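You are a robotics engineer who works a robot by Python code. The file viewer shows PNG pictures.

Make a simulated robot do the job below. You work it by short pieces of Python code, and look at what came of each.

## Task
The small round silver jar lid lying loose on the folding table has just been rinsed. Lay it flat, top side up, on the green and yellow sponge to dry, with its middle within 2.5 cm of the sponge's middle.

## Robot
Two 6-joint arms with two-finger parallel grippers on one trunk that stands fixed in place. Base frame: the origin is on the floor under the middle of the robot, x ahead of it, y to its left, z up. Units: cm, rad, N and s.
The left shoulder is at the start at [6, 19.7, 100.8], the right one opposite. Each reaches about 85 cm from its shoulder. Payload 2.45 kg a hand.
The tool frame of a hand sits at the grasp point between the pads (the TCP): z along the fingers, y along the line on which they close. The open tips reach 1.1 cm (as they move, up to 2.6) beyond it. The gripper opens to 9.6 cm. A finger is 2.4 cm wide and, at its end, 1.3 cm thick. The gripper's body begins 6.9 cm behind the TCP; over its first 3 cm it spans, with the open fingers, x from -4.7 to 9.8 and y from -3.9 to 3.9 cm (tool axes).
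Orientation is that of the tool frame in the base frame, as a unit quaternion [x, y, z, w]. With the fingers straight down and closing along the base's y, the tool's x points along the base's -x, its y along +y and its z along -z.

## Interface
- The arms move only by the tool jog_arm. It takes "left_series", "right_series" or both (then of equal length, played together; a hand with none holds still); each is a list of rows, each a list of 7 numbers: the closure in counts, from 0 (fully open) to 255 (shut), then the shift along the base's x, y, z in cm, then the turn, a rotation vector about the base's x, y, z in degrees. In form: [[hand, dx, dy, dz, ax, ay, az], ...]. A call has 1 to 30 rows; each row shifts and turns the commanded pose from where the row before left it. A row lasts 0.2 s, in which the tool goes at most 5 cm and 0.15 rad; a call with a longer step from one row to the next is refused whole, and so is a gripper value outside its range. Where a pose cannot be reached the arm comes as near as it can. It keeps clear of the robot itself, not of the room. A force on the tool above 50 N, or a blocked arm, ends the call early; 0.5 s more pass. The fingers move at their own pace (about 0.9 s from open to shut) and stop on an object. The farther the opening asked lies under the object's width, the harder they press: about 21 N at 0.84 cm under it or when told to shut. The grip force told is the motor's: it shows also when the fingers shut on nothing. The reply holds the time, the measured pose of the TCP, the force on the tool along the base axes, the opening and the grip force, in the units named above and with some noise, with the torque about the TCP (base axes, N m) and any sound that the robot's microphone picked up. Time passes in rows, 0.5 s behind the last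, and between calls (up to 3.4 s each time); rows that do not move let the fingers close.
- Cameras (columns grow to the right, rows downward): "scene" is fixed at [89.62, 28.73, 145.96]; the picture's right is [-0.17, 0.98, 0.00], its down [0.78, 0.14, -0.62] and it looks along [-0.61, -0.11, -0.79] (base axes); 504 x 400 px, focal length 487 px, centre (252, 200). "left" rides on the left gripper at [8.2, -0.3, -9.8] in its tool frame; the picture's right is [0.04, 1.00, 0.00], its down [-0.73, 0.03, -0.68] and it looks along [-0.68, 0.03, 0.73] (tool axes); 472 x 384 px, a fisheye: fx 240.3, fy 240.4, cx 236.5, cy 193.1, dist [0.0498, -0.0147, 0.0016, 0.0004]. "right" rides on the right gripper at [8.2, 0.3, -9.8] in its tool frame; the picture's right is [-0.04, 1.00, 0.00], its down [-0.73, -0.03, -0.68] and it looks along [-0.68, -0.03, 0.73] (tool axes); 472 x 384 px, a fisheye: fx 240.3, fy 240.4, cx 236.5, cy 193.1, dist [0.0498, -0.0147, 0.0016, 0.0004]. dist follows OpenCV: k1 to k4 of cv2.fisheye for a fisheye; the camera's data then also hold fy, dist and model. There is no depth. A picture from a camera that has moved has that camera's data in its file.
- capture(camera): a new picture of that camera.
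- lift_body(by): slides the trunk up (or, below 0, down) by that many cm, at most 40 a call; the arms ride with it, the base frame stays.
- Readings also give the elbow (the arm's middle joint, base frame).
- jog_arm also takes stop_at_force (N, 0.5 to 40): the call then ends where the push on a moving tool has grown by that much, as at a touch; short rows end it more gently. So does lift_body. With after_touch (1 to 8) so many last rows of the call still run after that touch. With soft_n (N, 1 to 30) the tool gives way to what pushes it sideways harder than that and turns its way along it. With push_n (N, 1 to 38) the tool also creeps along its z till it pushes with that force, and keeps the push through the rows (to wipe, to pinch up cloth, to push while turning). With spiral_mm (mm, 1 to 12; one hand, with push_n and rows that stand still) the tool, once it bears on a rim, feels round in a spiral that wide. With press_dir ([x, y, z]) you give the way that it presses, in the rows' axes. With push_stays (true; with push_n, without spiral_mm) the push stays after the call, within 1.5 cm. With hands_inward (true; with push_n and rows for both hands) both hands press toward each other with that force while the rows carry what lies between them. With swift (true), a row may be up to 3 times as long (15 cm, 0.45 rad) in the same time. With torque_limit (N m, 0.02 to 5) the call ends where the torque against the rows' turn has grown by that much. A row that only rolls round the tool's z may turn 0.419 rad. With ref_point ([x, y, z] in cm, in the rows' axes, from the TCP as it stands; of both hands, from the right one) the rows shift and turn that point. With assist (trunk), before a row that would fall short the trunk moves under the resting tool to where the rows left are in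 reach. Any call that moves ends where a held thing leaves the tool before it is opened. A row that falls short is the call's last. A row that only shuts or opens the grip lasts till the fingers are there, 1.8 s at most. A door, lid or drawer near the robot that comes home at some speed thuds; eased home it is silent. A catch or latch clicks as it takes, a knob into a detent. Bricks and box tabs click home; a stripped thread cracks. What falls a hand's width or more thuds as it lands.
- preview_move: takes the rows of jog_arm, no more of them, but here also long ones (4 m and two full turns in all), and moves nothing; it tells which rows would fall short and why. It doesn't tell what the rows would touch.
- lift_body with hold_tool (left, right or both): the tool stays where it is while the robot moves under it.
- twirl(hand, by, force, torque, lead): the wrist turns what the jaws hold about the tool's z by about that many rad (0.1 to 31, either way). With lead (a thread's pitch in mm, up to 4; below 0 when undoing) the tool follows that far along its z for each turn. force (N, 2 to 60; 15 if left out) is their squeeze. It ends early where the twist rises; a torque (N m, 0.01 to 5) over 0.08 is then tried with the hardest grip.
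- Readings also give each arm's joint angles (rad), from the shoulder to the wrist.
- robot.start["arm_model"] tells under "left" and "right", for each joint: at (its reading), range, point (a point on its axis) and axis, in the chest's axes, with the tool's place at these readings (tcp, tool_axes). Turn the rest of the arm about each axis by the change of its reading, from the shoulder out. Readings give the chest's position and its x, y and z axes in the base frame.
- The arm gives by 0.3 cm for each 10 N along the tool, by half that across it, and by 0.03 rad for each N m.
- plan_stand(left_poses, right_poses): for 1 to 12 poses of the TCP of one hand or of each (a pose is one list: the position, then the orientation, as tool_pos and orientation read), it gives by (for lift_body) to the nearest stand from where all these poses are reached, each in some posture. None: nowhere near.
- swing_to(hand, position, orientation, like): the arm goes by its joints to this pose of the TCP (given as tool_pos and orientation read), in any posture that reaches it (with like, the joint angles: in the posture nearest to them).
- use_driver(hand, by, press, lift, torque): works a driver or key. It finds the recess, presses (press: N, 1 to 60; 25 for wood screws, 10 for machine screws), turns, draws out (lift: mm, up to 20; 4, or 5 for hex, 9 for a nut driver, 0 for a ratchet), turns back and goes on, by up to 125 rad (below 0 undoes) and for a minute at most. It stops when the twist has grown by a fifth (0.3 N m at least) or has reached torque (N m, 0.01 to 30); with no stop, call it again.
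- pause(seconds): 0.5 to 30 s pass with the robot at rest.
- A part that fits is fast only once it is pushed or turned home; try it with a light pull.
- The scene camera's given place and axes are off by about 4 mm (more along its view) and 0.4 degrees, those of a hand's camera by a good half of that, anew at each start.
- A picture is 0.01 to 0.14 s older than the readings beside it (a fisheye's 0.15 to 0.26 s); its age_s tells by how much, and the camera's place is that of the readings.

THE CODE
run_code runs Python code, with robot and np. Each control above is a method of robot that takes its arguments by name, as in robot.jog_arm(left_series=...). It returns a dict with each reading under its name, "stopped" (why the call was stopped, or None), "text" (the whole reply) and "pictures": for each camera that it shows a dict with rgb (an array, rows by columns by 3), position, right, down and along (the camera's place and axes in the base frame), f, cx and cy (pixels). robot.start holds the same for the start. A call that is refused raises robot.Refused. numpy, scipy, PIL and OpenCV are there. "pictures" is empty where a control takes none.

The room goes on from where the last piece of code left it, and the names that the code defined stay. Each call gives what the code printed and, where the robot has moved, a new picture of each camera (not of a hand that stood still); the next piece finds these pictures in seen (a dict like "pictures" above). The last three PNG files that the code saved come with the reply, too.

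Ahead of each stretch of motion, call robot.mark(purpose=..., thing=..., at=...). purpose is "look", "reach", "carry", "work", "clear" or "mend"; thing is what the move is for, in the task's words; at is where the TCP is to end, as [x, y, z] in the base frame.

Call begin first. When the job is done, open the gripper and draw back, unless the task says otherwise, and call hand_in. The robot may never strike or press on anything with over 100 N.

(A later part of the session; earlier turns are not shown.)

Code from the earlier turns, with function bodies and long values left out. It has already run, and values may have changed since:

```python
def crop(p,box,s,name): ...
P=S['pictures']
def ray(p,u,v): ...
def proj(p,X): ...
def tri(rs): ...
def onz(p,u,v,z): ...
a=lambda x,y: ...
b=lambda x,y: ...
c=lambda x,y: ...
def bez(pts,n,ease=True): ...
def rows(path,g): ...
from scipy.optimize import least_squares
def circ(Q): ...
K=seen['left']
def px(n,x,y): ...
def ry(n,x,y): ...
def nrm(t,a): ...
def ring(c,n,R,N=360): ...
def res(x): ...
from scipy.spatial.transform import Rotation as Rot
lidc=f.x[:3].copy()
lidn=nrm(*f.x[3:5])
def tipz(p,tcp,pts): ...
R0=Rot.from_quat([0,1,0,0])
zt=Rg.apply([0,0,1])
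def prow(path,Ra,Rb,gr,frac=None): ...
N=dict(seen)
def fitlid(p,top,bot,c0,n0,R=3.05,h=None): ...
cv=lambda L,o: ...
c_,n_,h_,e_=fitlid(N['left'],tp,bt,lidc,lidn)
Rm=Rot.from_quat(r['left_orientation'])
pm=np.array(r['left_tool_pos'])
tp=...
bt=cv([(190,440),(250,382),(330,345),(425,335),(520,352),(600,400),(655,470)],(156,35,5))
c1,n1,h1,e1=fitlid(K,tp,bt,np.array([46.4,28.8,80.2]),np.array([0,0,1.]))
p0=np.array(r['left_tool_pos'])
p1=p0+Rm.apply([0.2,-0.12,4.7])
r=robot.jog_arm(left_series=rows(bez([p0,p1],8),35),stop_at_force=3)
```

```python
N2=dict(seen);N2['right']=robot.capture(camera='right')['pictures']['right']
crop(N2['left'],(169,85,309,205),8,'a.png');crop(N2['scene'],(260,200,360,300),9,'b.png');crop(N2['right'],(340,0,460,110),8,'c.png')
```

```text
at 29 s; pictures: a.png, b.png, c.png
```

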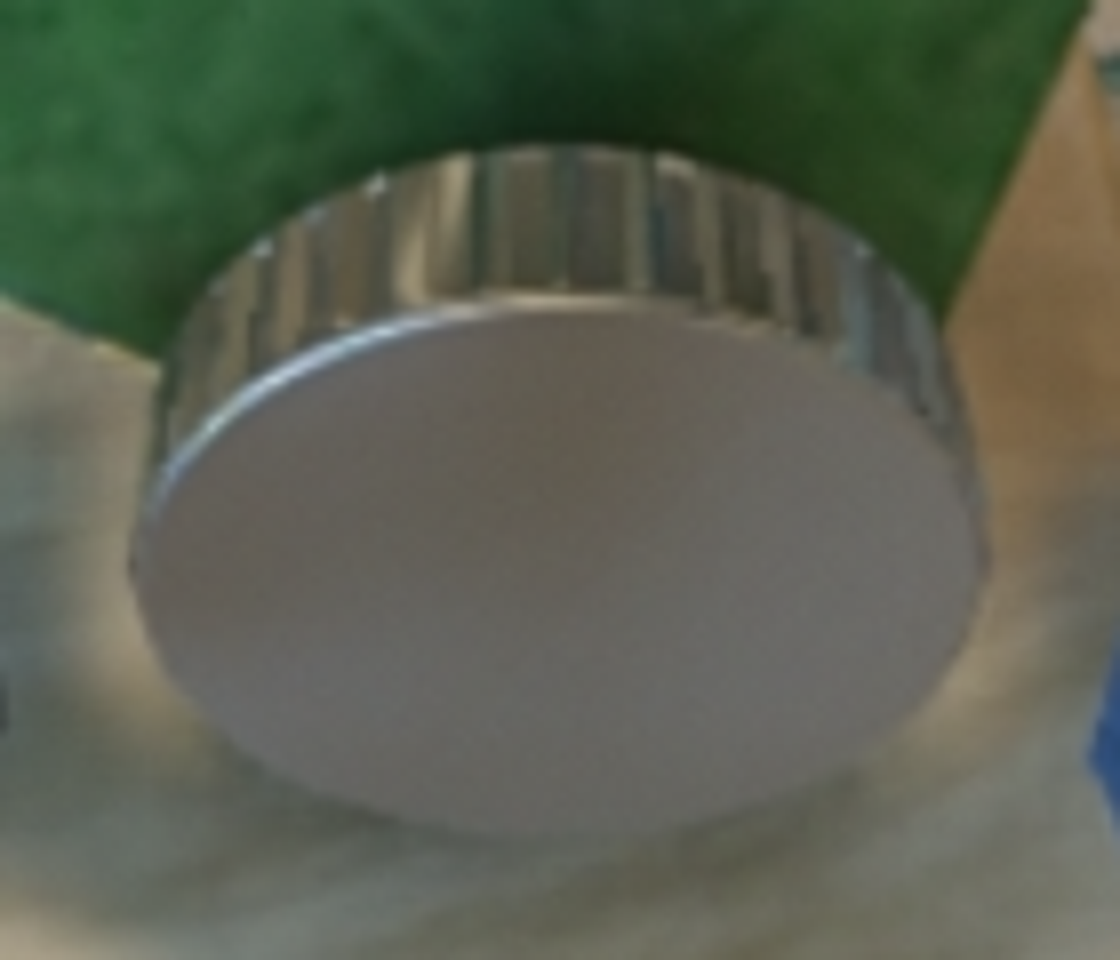

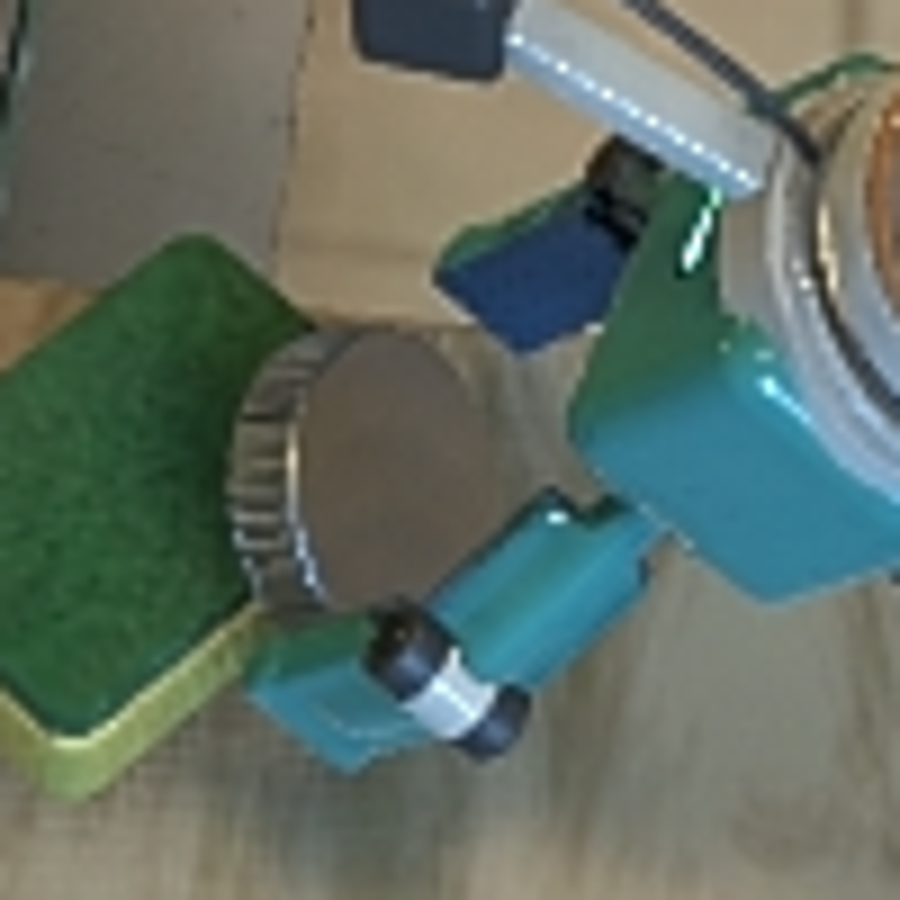

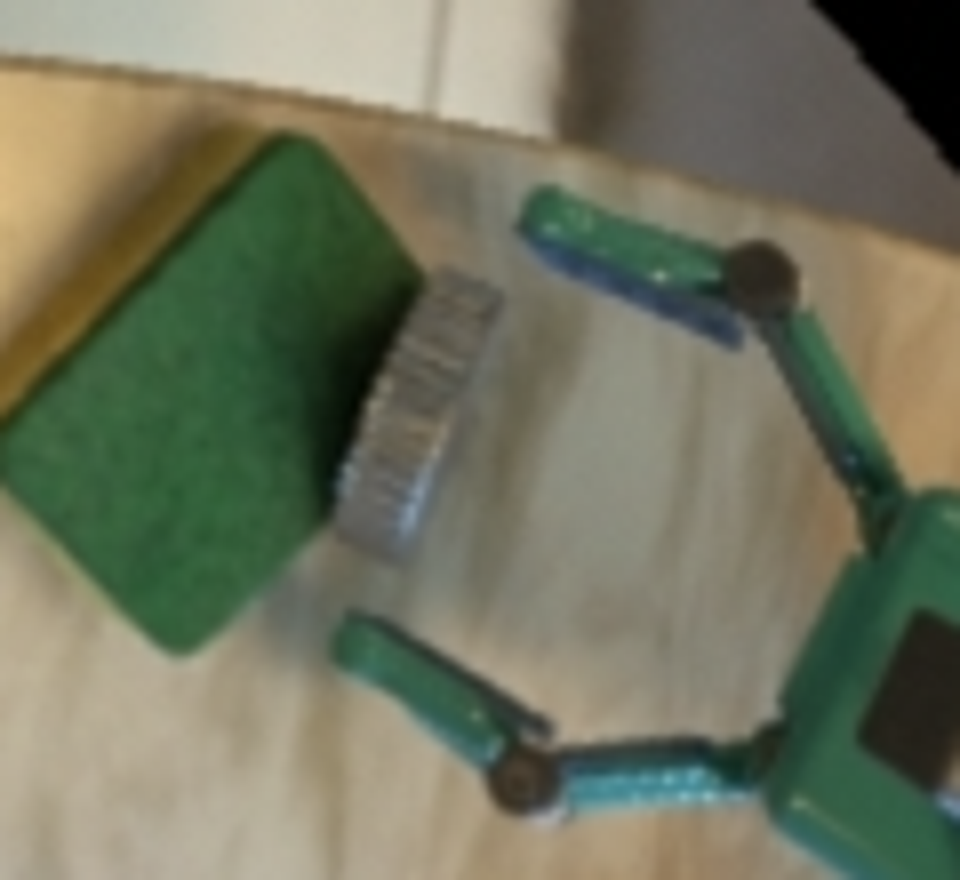

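```python
tp2=cv([(560,293),(720,310),(850,365),(950,460),(988,560),(950,680),(860,760),(720,822),(560,838),(400,815),(260,755),(165,660),(132,560),(180,450),(280,365),(420,308)],(169,85,8))
bt2=cv([(180,325),(255,243),(375,177),(560,143),(690,157),(860,243),(925,315)],(169,85,8))
c2,n2,h2,e2=fitlid(N2['left'],tp2,bt2,lidc,lidn)
Rm=Rot.from_quat(r['left_orientation']);pm=np.array(r['left_tool_pos'])
ct=Rm.inv().apply(c2-pm);print(c2,n2,h2,e2,'tool',ct,Rm.inv().apply(n2))
assert 2.0<ct[2]<2.7 and abs(ct[0]-0.4)<0.6
d=Rm.apply([0.05,0,0.15])/2
r=robot.jog_arm(left_series=[[55,*map(float,d),0,0,0],[80,*map(float,d),0,0,0],[120,0,0,0,0,0,0]])
print(r['text'])
```

```text
[46.38 28.89 77.03] [0.2  0.75 0.63] 1.4638411822540218 0.020571124200958458 tool [ 0.46 -0.05  2.18] [-0.28  0.   -0.96]
t: 30.4
left_tool_pos: [46.71, 30.38, 78.5]
left_orientation: [-0.582, 0.756, -0.183, -0.238]
left_contact_force: [1.2, -0.5, 0.3]
left_ft_torque: [0.02, -0.01, -0.03]
left_width: 6.11
left_grasp_force: 19.4
left_joint angles: [0.482, 0.791, 0.0, 1.534, 0.164, 1.068, 0.761]
left_elbow: [29.23, 38.56, 116.28]
right_tool_pos: [50.41, 4.65, 103.32]
right_orientation: [0.0, 1.0, 0.0, -0.001]
right_contact_force: [0.5, -0.2, 0.6]
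right_ft_torque: [0.01, 0.01, 0.01]
right_width: 9.63
right_grasp_force: 0.0
right_joint angles: [-0.616, 0.791, 0.0, 1.119, -0.286, 1.447, 0.682]
right_elbow: [27.67, -12.78, 125.65]
left joints allow a turn about the tool's z of: [3.665, -2.094]
trunk travel left (down, up): [-48.3, 10.7]
chest position: [0.14, -0.05, 100.53]
chest axes: [[1.0, 0.0, -0.0007], [0.0, 1.0, -0.0001], [0.0007, 0.0001, 1.0]]
at 30 s; pictures: scene, left
```

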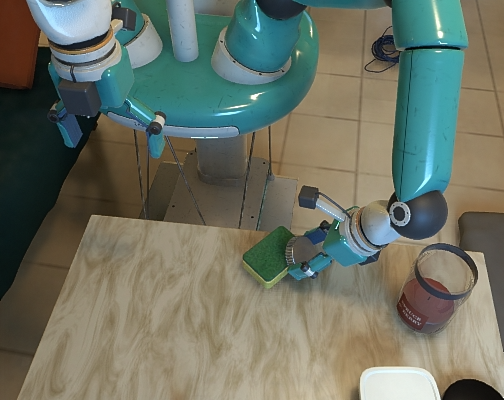

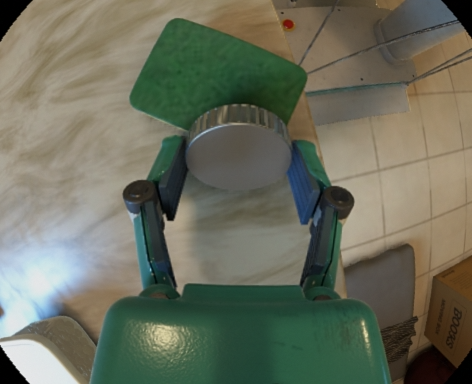

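```python
N3=dict(seen)
Rm=Rot.from_quat(r['left_orientation']);pm=np.array(r['left_tool_pos'])
lt=np.array([0.15,0,2.15]);nt=np.array([-0.28,0.003,-0.96]);nt/=np.linalg.norm(nt)
nb=Rm.apply(nt);k=np.cross(nb,[0,0,1]);rv=k/np.linalg.norm(k)*np.arccos(nb[2])
Rf=Rot.from_rotvec(rv)*Rm
c0=pm+Rm.apply(lt);cT=np.array([46.5,25.1,80.0])
n=16
cp=bez([c0,c0-zt*5.5,[46.6,26,84.5],cT],n)
sl=0.5-0.5*np.cos(np.pi*np.linspace(0,1,n+1));u=np.clip((np.arange(n+1)-3)/(n-3),0,1);fr=0.5-0.5*np.cos(np.pi*u)
path=np.array([cp[i]-(Rot.from_rotvec(rv*fr[i])*Rm).apply(lt) for i in range(n+1)])
print(np.c_[cp,fr])
robot.mark(purpose='mend',thing='silver jar lid',at=(path[-1]-[0,0,2.2]).tolist())
r=robot.jog_arm(left_series=prow(path,Rm,Rf,120,fr))
print(path[-1],Rf.as_quat());print(r['text'])
Q={k:robot.capture(camera=k)['pictures'][k] for k in ('scene','left','right')}
crop(Q['left'],(169,85,309,205),8,'a.png');crop(Q['scene'],(225,195,330,300),9,'b.png');crop(Q['right'],(310,0,460,130),7,'c.png')
```

```text
[[46.36 29.07 76.82  0.  ]
 [46.38 29.13 76.91  0.  ]
 [46.42 29.28 77.15  0.  ]
 [46.49 29.5  77.57  0.  ]
 [46.57 29.74 78.17  0.01]
 [46.66 29.9  78.93  0.06]
 [46.73 29.87 79.82  0.13]
 [46.78 29.55 80.73  0.22]
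 [46.78 28.93 81.52  0.32]
 [46.74 28.07 82.04  0.44]
 [46.68 27.11 82.17  0.56]
 [46.61 26.27 81.91  0.68]
 [46.56 25.69 81.38  0.78]
 [46.53 25.36 80.83  0.87]
 [46.51 25.19 80.38  0.94]
 [46.5  25.12 80.1   0.99]
 [46.5  25.1  80.    1.  ]]
[46.39 24.66 82.11] [-0.6   0.78  0.09  0.11]
t: 34.0
left_tool_pos: [46.42, 24.77, 81.99]
left_orientation: [-0.606, 0.783, 0.087, 0.113]
left_contact_force: [-0.7, -0.2, -0.6]
left_ft_torque: [0.02, 0.01, 0.02]
left_width: 6.11
left_grasp_force: 19.4
left_joint angles: [-0.049, 0.607, 0.0, 2.033, -1.035, 0.752, 2.224]
left_elbow: [27.89, 27.09, 125.23]
right_tool_pos: [50.41, 4.64, 103.33]
right_orientation: [0.0, 1.0, 0.0, -0.001]
right_contact_force: [-0.6, 0.0, -1.0]
right_ft_torque: [0.01, 0.0, 0.01]
right_width: 9.63
right_grasp_force: 0.2
right_joint angles: [-0.616, 0.791, 0.0, 1.119, -0.286, 1.447, 0.682]
right_elbow: [27.67, -12.78, 125.65]
left joints allow a turn about the tool's z of: [5.236, -0.698]
trunk travel left (down, up): [-48.3, 10.7]
chest position: [0.14, -0.06, 100.53]
chest axes: [[1.0, 0.0, -0.0007], [0.0, 1.0, 0.0], [0.0007, 0.0, 1.0]]
at 34 s; pictures: scene, left, a.png, b.png, c.png
```

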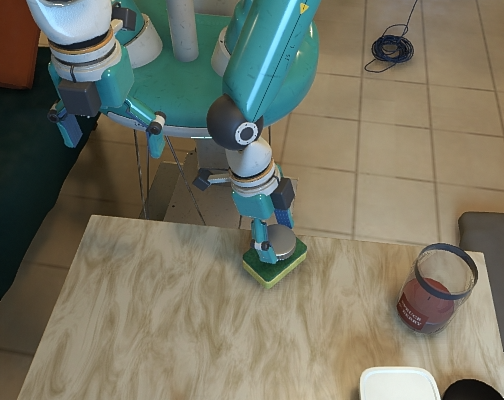

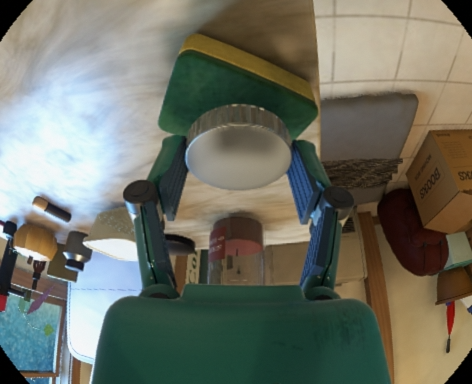

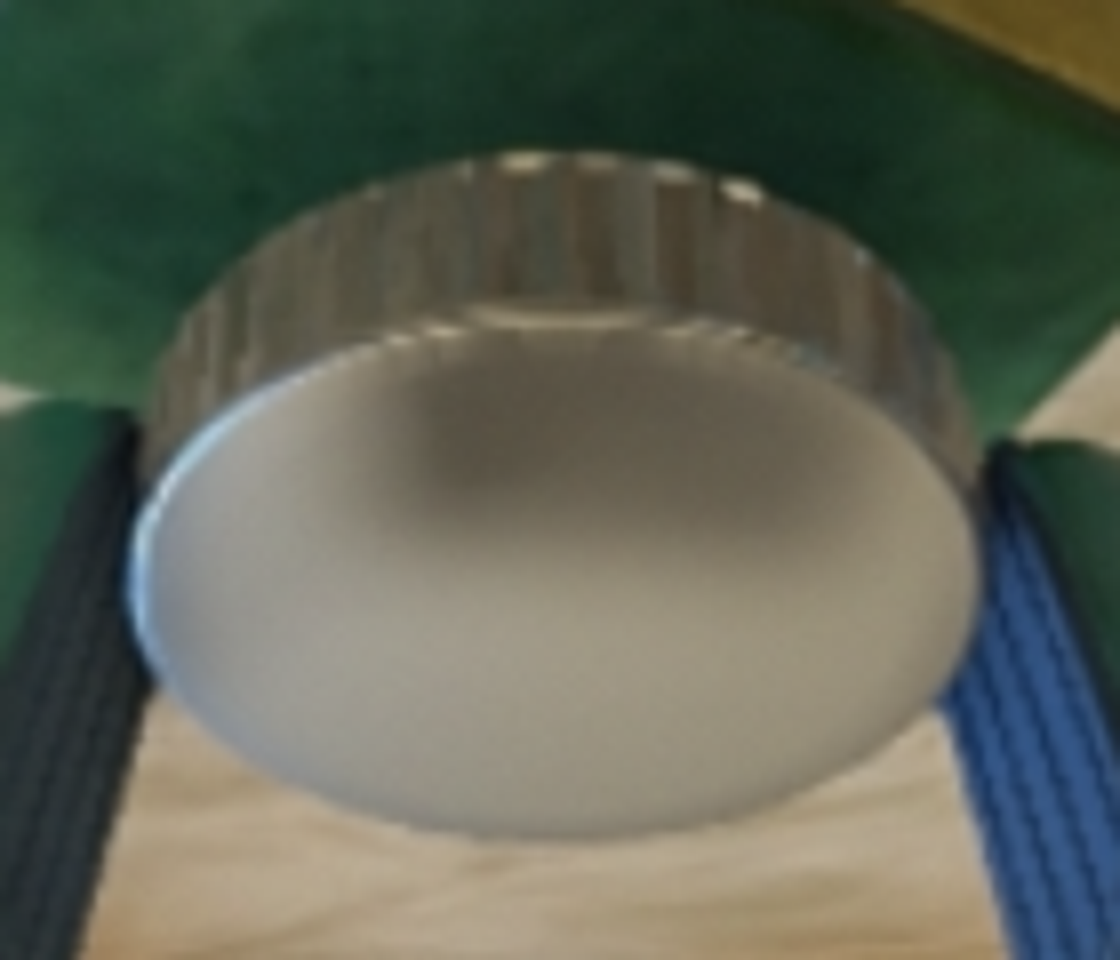

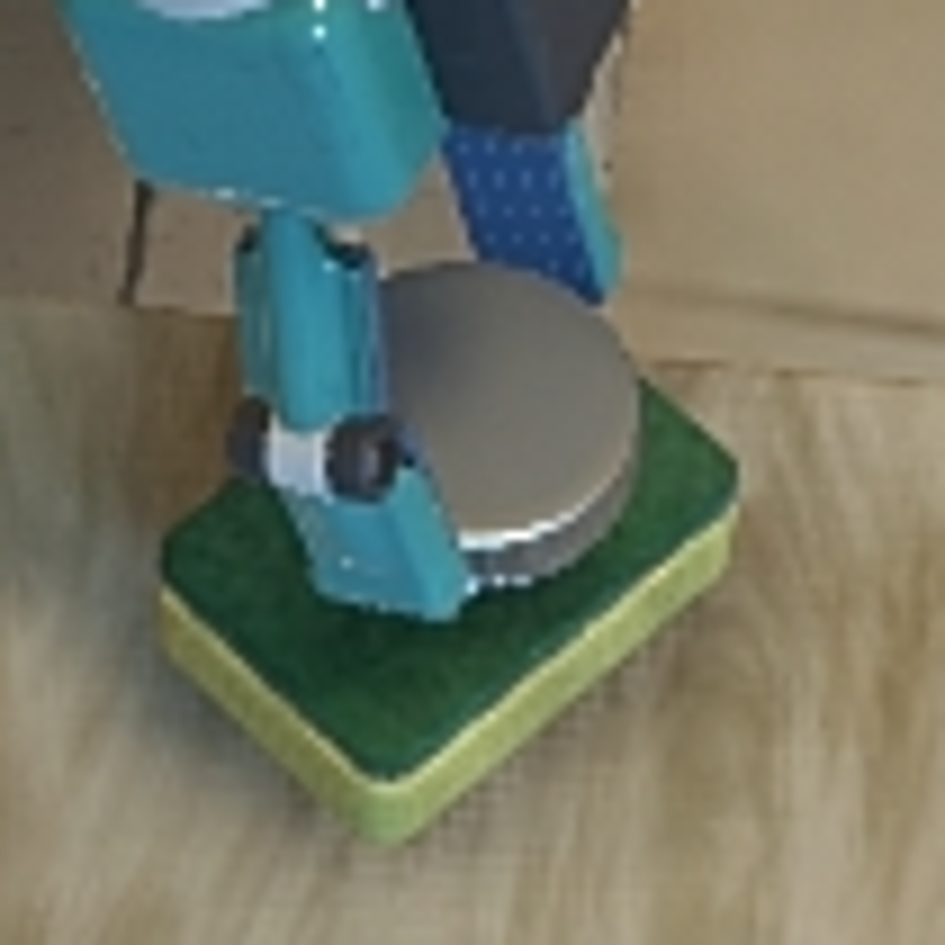

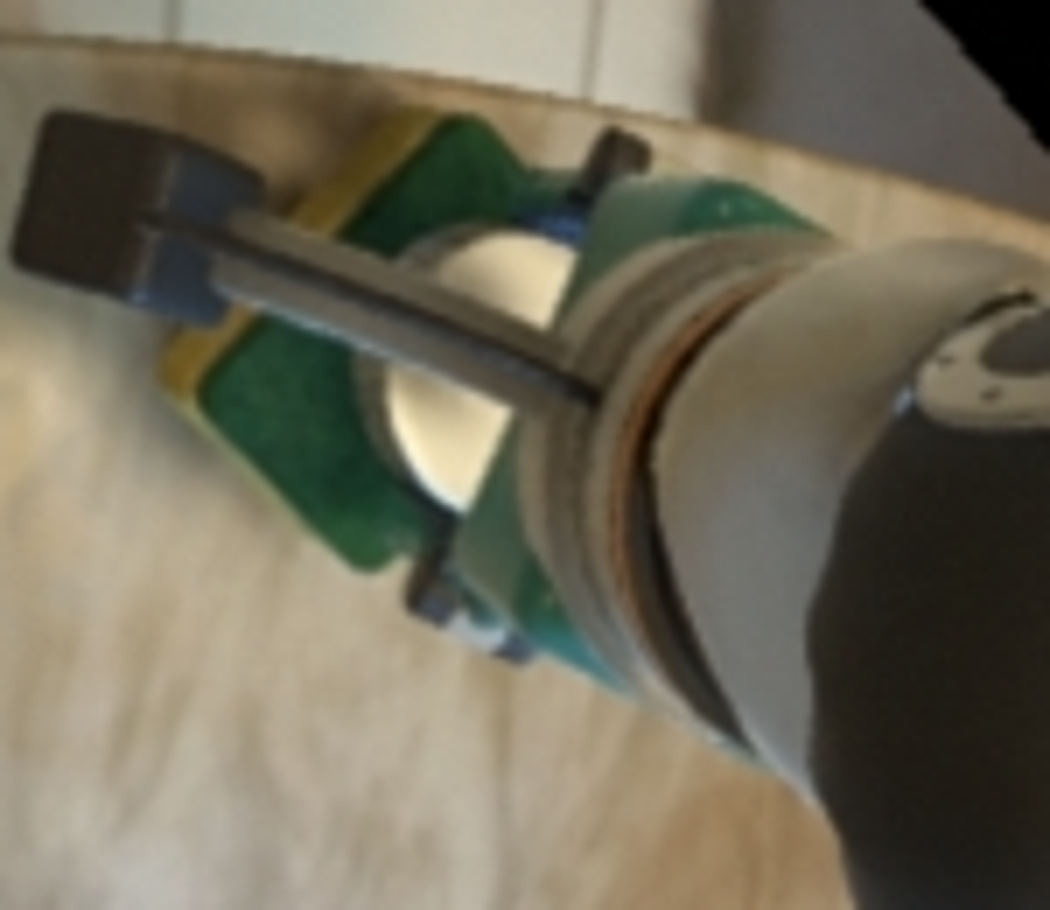

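```python
tp3=cv([(560,301),(720,318),(850,373),(945,462),(984,570),(950,685),(860,765),(720,826),(560,843),(400,822),(260,763),(160,668),(127,570),(175,456),(280,370),(420,315)],(169,85,8))
bt3=cv([(180,328),(255,248),(375,183),(560,150),(690,165),(862,252),(925,325)],(169,85,8))
Rm=Rot.from_quat(r['left_orientation']);pm=np.array(r['left_tool_pos'])
for R_ in (3.05,3.1,3.15):
    c3,n3,h3,e3=fitlid(Q['left'],tp3,bt3,cT,np.array([0,0,1.]),R=R_)
    print(R_,c3,n3,h3,e3,'tool',Rm.inv().apply(c3-pm),'bottom',c3[2]-h3/2)
    c1,n1,h1,e1=fitlid(K,tp,bt,np.array([46.4,28.8,80.2]),np.array([0,0,1.]),R=R_)
    print('   first: top at touch',c1[2]+h1/2-2.48,'bottom',c1[2]-h1/2-2.48,' top now',c3[2]+h3/2)
Dd=onz(Q['left'],180,47,76.9);Aa=onz(Q['left'],325,107,76.9);Cc=onz(Q['left'],156,130,76.9);print(Dd,Aa,Cc,(Aa+Cc)/2)
print(tri([ray(Q['left'],180,47),ray(N3['left'],172,15),ry('left',90,612)]))
print(tri([ray(Q['left'],156,130),ray(N3['left'],127,106),ry('left',392,815)]))
```

```text
3.05 [46.45 24.88 79.72] [-0. -0.  1.] 1.4461649611605272 0.01745821734529912 tool [0.53 0.   2.21] bottom 79.00182728685108
   first: top at touch 78.58010169880782 bottom 76.89282044810858  top now 80.4479922480116
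3.1 [46.48 25.06 79.57] [-0. -0.  1.] 1.4698702256414489 0.017744505766858987 tool [0.4  0.01 2.4 ] bottom 78.83759869213394
   first: top at touch 78.40371399360785 bottom 76.68878302878255  top now 80.30746891777538
3.15 [46.52 25.23 79.42] [-0. -0.  1.] 1.493575468090582 0.018030904182869095 tool [0.27 0.02 2.6 ] bottom 78.67337013135698
   first: top at touch 78.22732615121362 bottom 76.48474512724286  top now 80.16694559944754
[48.33 19.   76.9 ] [40.72 24.63 76.9 ] [52.36 24.4  76.9 ] [46.54 24.52 76.9 ]
(array([48.32, 19.21, 76.76]), [0.17, 0.43, 0.55])
(array([52.3 , 24.47, 76.81]), [0.1, 0.22, 0.29])
at 34 s; pictures: none, as the robot has not moved
```

```python
p0=np.array(r['left_tool_pos']);p1=p0+[0.03,-0.35,-1.9]
robot.mark(purpose='mend',thing='silver jar lid',at=p1.tolist())
ser=rows(bez([p0,p0+[0.03,-0.35,-0.7],p1],7),120)+[[35,0,0,0,0,0,0]]
r=robot.jog_arm(left_series=ser,stop_at_force=2,after_touch=1)
t1=r['text']
p0=np.array(r['left_tool_pos']);p1=np.array([42,28.5,94.])
if r['left_width']>7:
    robot.mark(purpose='clear',thing='silver jar lid',at=p1.tolist())
    r=robot.jog_arm(left_series=rows(bez([p0,p0+[0,0,9],p1],9),[35,30,20,10,0,0,0,0,0]))
print(t1);print(r['text'])
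Z={k:robot.capture(camera=k)['pictures'][k] for k in ('scene','left','right')}
crop(Z['left'],(166,0,326,130),7,'a.png');crop(Z['scene'],(230,210,340,305),9,'b.png');crop(Z['right'],(325,0,435,100),9,'c.png')
```

```text
t: 36.2
left_tool_pos: [46.39, 24.35, 80.11]
left_orientation: [-0.605, 0.783, 0.086, 0.112]
left_contact_force: [-0.4, 0.5, -1.1]
left_ft_torque: [0.01, -0.01, -0.03]
left_width: 8.34
left_grasp_force: 0.1
left_joint angles: [-0.04, 0.653, 0.0, 2.04, -1.089, 0.723, 2.286]
left_elbow: [29.01, 27.23, 124.05]
right_tool_pos: [50.4, 4.64, 103.33]
right_orientation: [0.0, 1.0, 0.0, -0.001]
right_contact_force: [-0.5, -0.2, -0.4]
right_ft_torque: [0.03, 0.0, -0.01]
right_width: 9.63
right_grasp_force: 0.1
right_joint angles: [-0.616, 0.791, 0.0, 1.119, -0.286, 1.447, 0.682]
right_elbow: [27.67, -12.78, 125.65]
left joints allow a turn about the tool's z of: [5.236, -0.698]
trunk travel left (down, up): [-48.3, 10.7]
chest position: [0.13, -0.06, 100.53]
chest axes: [[1.0, 0.0, -0.0006], [0.0, 1.0, 0.0], [0.0006, 0.0, 1.0]]
t: 38.4
left_tool_pos: [42.17, 28.45, 94.02]
left_orientation: [-0.604, 0.784, 0.085, 0.113]
left_contact_force: [-0.2, -0.4, 1.1]
left_ft_torque: [-0.02, 0.02, -0.02]
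left_width: 9.55
left_grasp_force: 0.0
left_joint angles: [-0.072, 0.237, 0.0, 2.091, -0.805, 0.953, 1.899]
left_elbow: [17.3, 29.91, 130.9]
right_tool_pos: [50.4, 4.65, 103.33]
right_orientation: [0.0, 1.0, 0.0, -0.001]
right_contact_force: [0.0, -0.5, -0.2]
right_ft_torque: [0.0, -0.05, -0.01]
right_width: 9.63
right_grasp_force: 0.1
right_joint angles: [-0.616, 0.791, 0.0, 1.119, -0.286, 1.447, 0.682]
right_elbow: [27.67, -12.78, 125.65]
left joints allow a turn about the tool's z of: [4.887, -1.047]
trunk travel left (down, up): [-48.3, 10.7]
chest position: [0.13, -0.05, 100.53]
chest axes: [[1.0, 0.0, -0.0006], [0.0, 1.0, -0.0001], [0.0006, 0.0001, 1.0]]
at 38 s; pictures: scene, left, a.png, b.png, c.png
```

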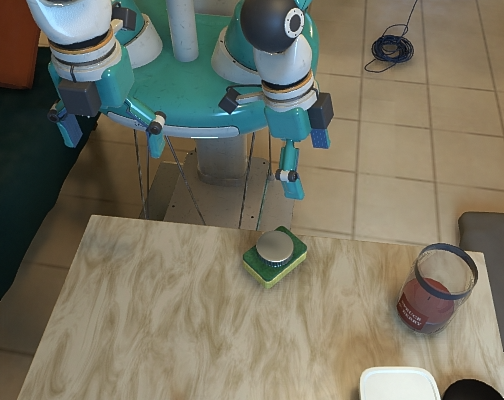

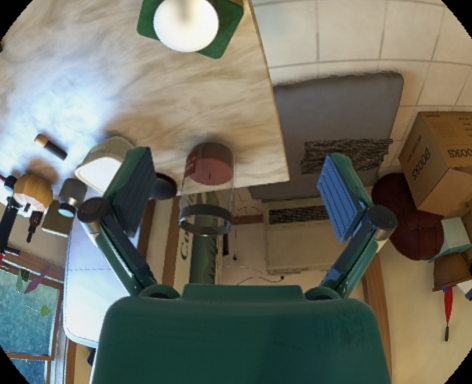

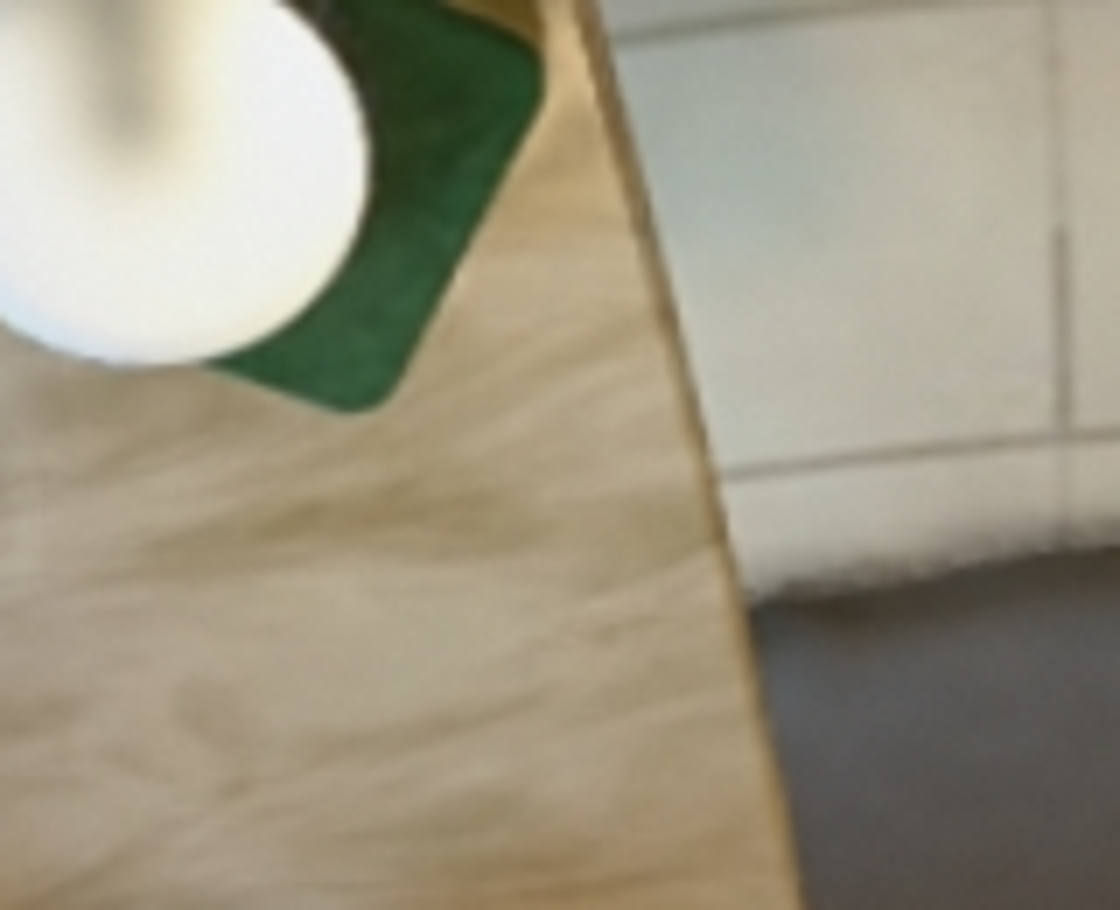

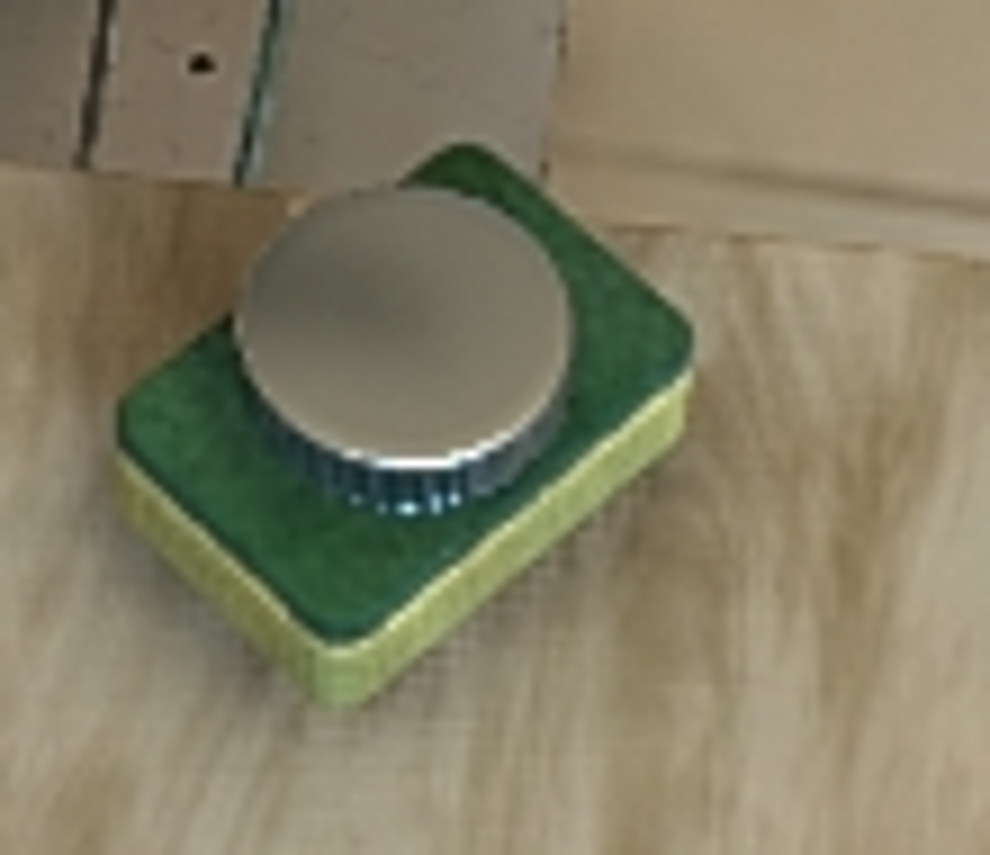

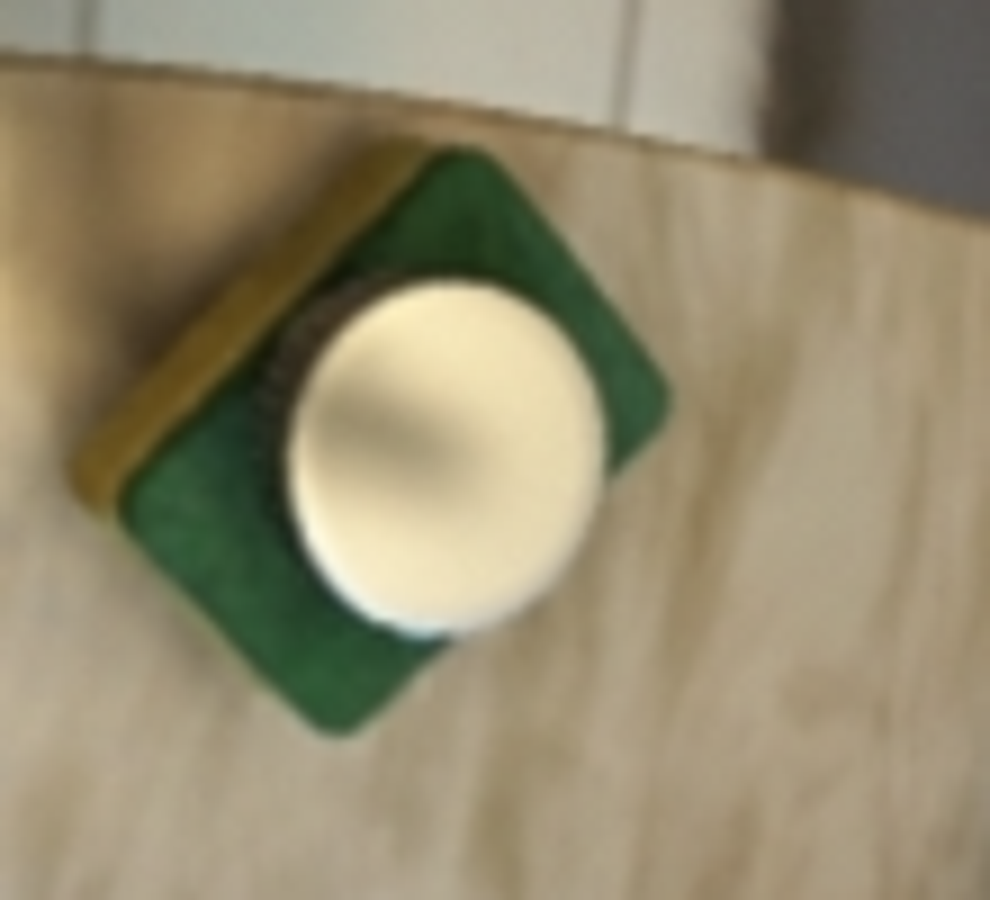

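```python
rz=lambda n,x,y:ray(Z[n],*px(n,x,y))
Lc,e=tri([rz('scene',404,327),rz('right',446,460)])
CC=np.array([tri([rz('scene',*i),rz('right',*j)])[0] for i,j in (((468,130),(468,137)),((705,340),(680,402)),((340,652),(338,750)),((103,420),(110,505)))])
C0=np.array([tri([a(*i),b(*j)])[0] for i,j in (((460,88),(452,70)),((643,260),(588,285)),((345,485),(320,522)),((168,298),(175,322)))])
print('lid top',Lc,'sponge',CC.mean(0),'off',np.linalg.norm((Lc-CC.mean(0))[:2]),'sponge moved',np.linalg.norm((CC.mean(0)-C0.mean(0))[:2]))
robot.pause(seconds=1.5)
E=robot.capture(camera='scene')['pictures']['scene'];crop(E,(230,210,340,305),9,'a.png')
print(np.abs(E['rgb'].astype(float)-Z['scene']['rgb'])[220:295,235:315].max())
print('others',np.abs(E['rgb'].astype(float)-P['scene']['rgb'])[240:400,355:504].mean())
```

```text
lid top [46.57 24.78 78.74] sponge [46.68 24.9  77.15] off 0.1683349259156456 sponge moved 3.779803119020096
5.0
others 0.863352908277405
at 40 s; pictures: scene, a.png
```

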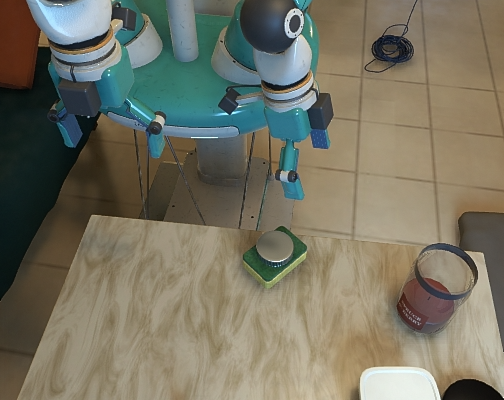

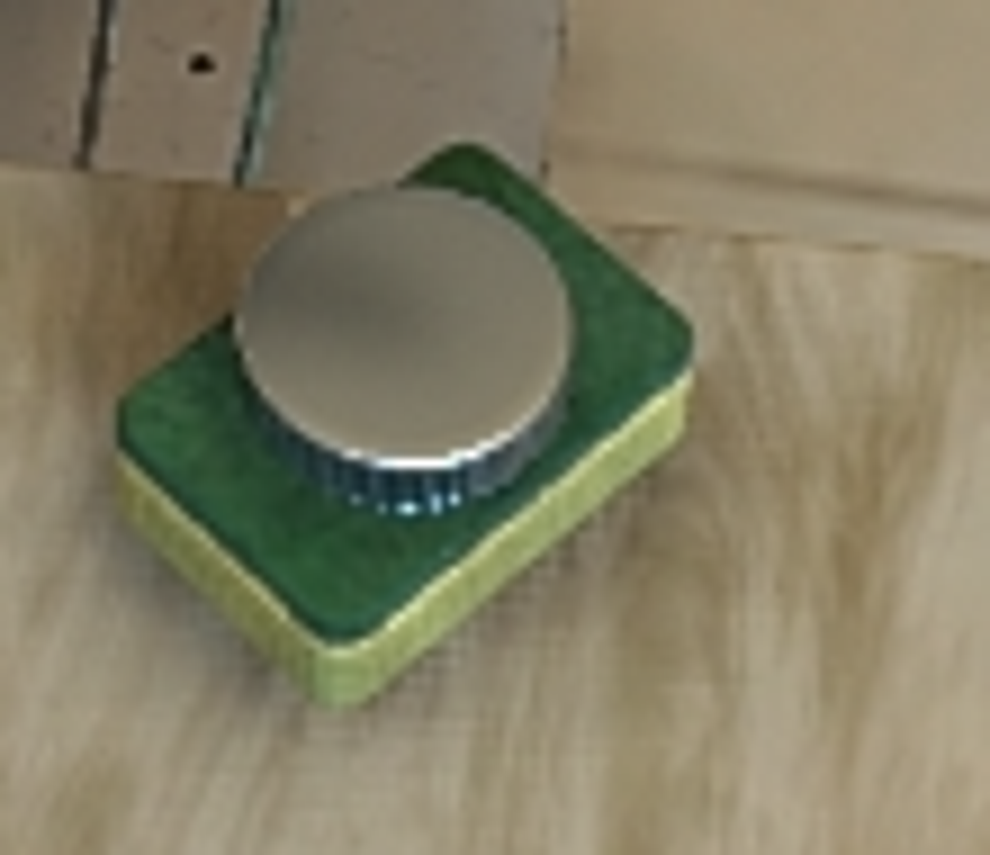

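Request:
hand_in()

```text
Handed in.
```

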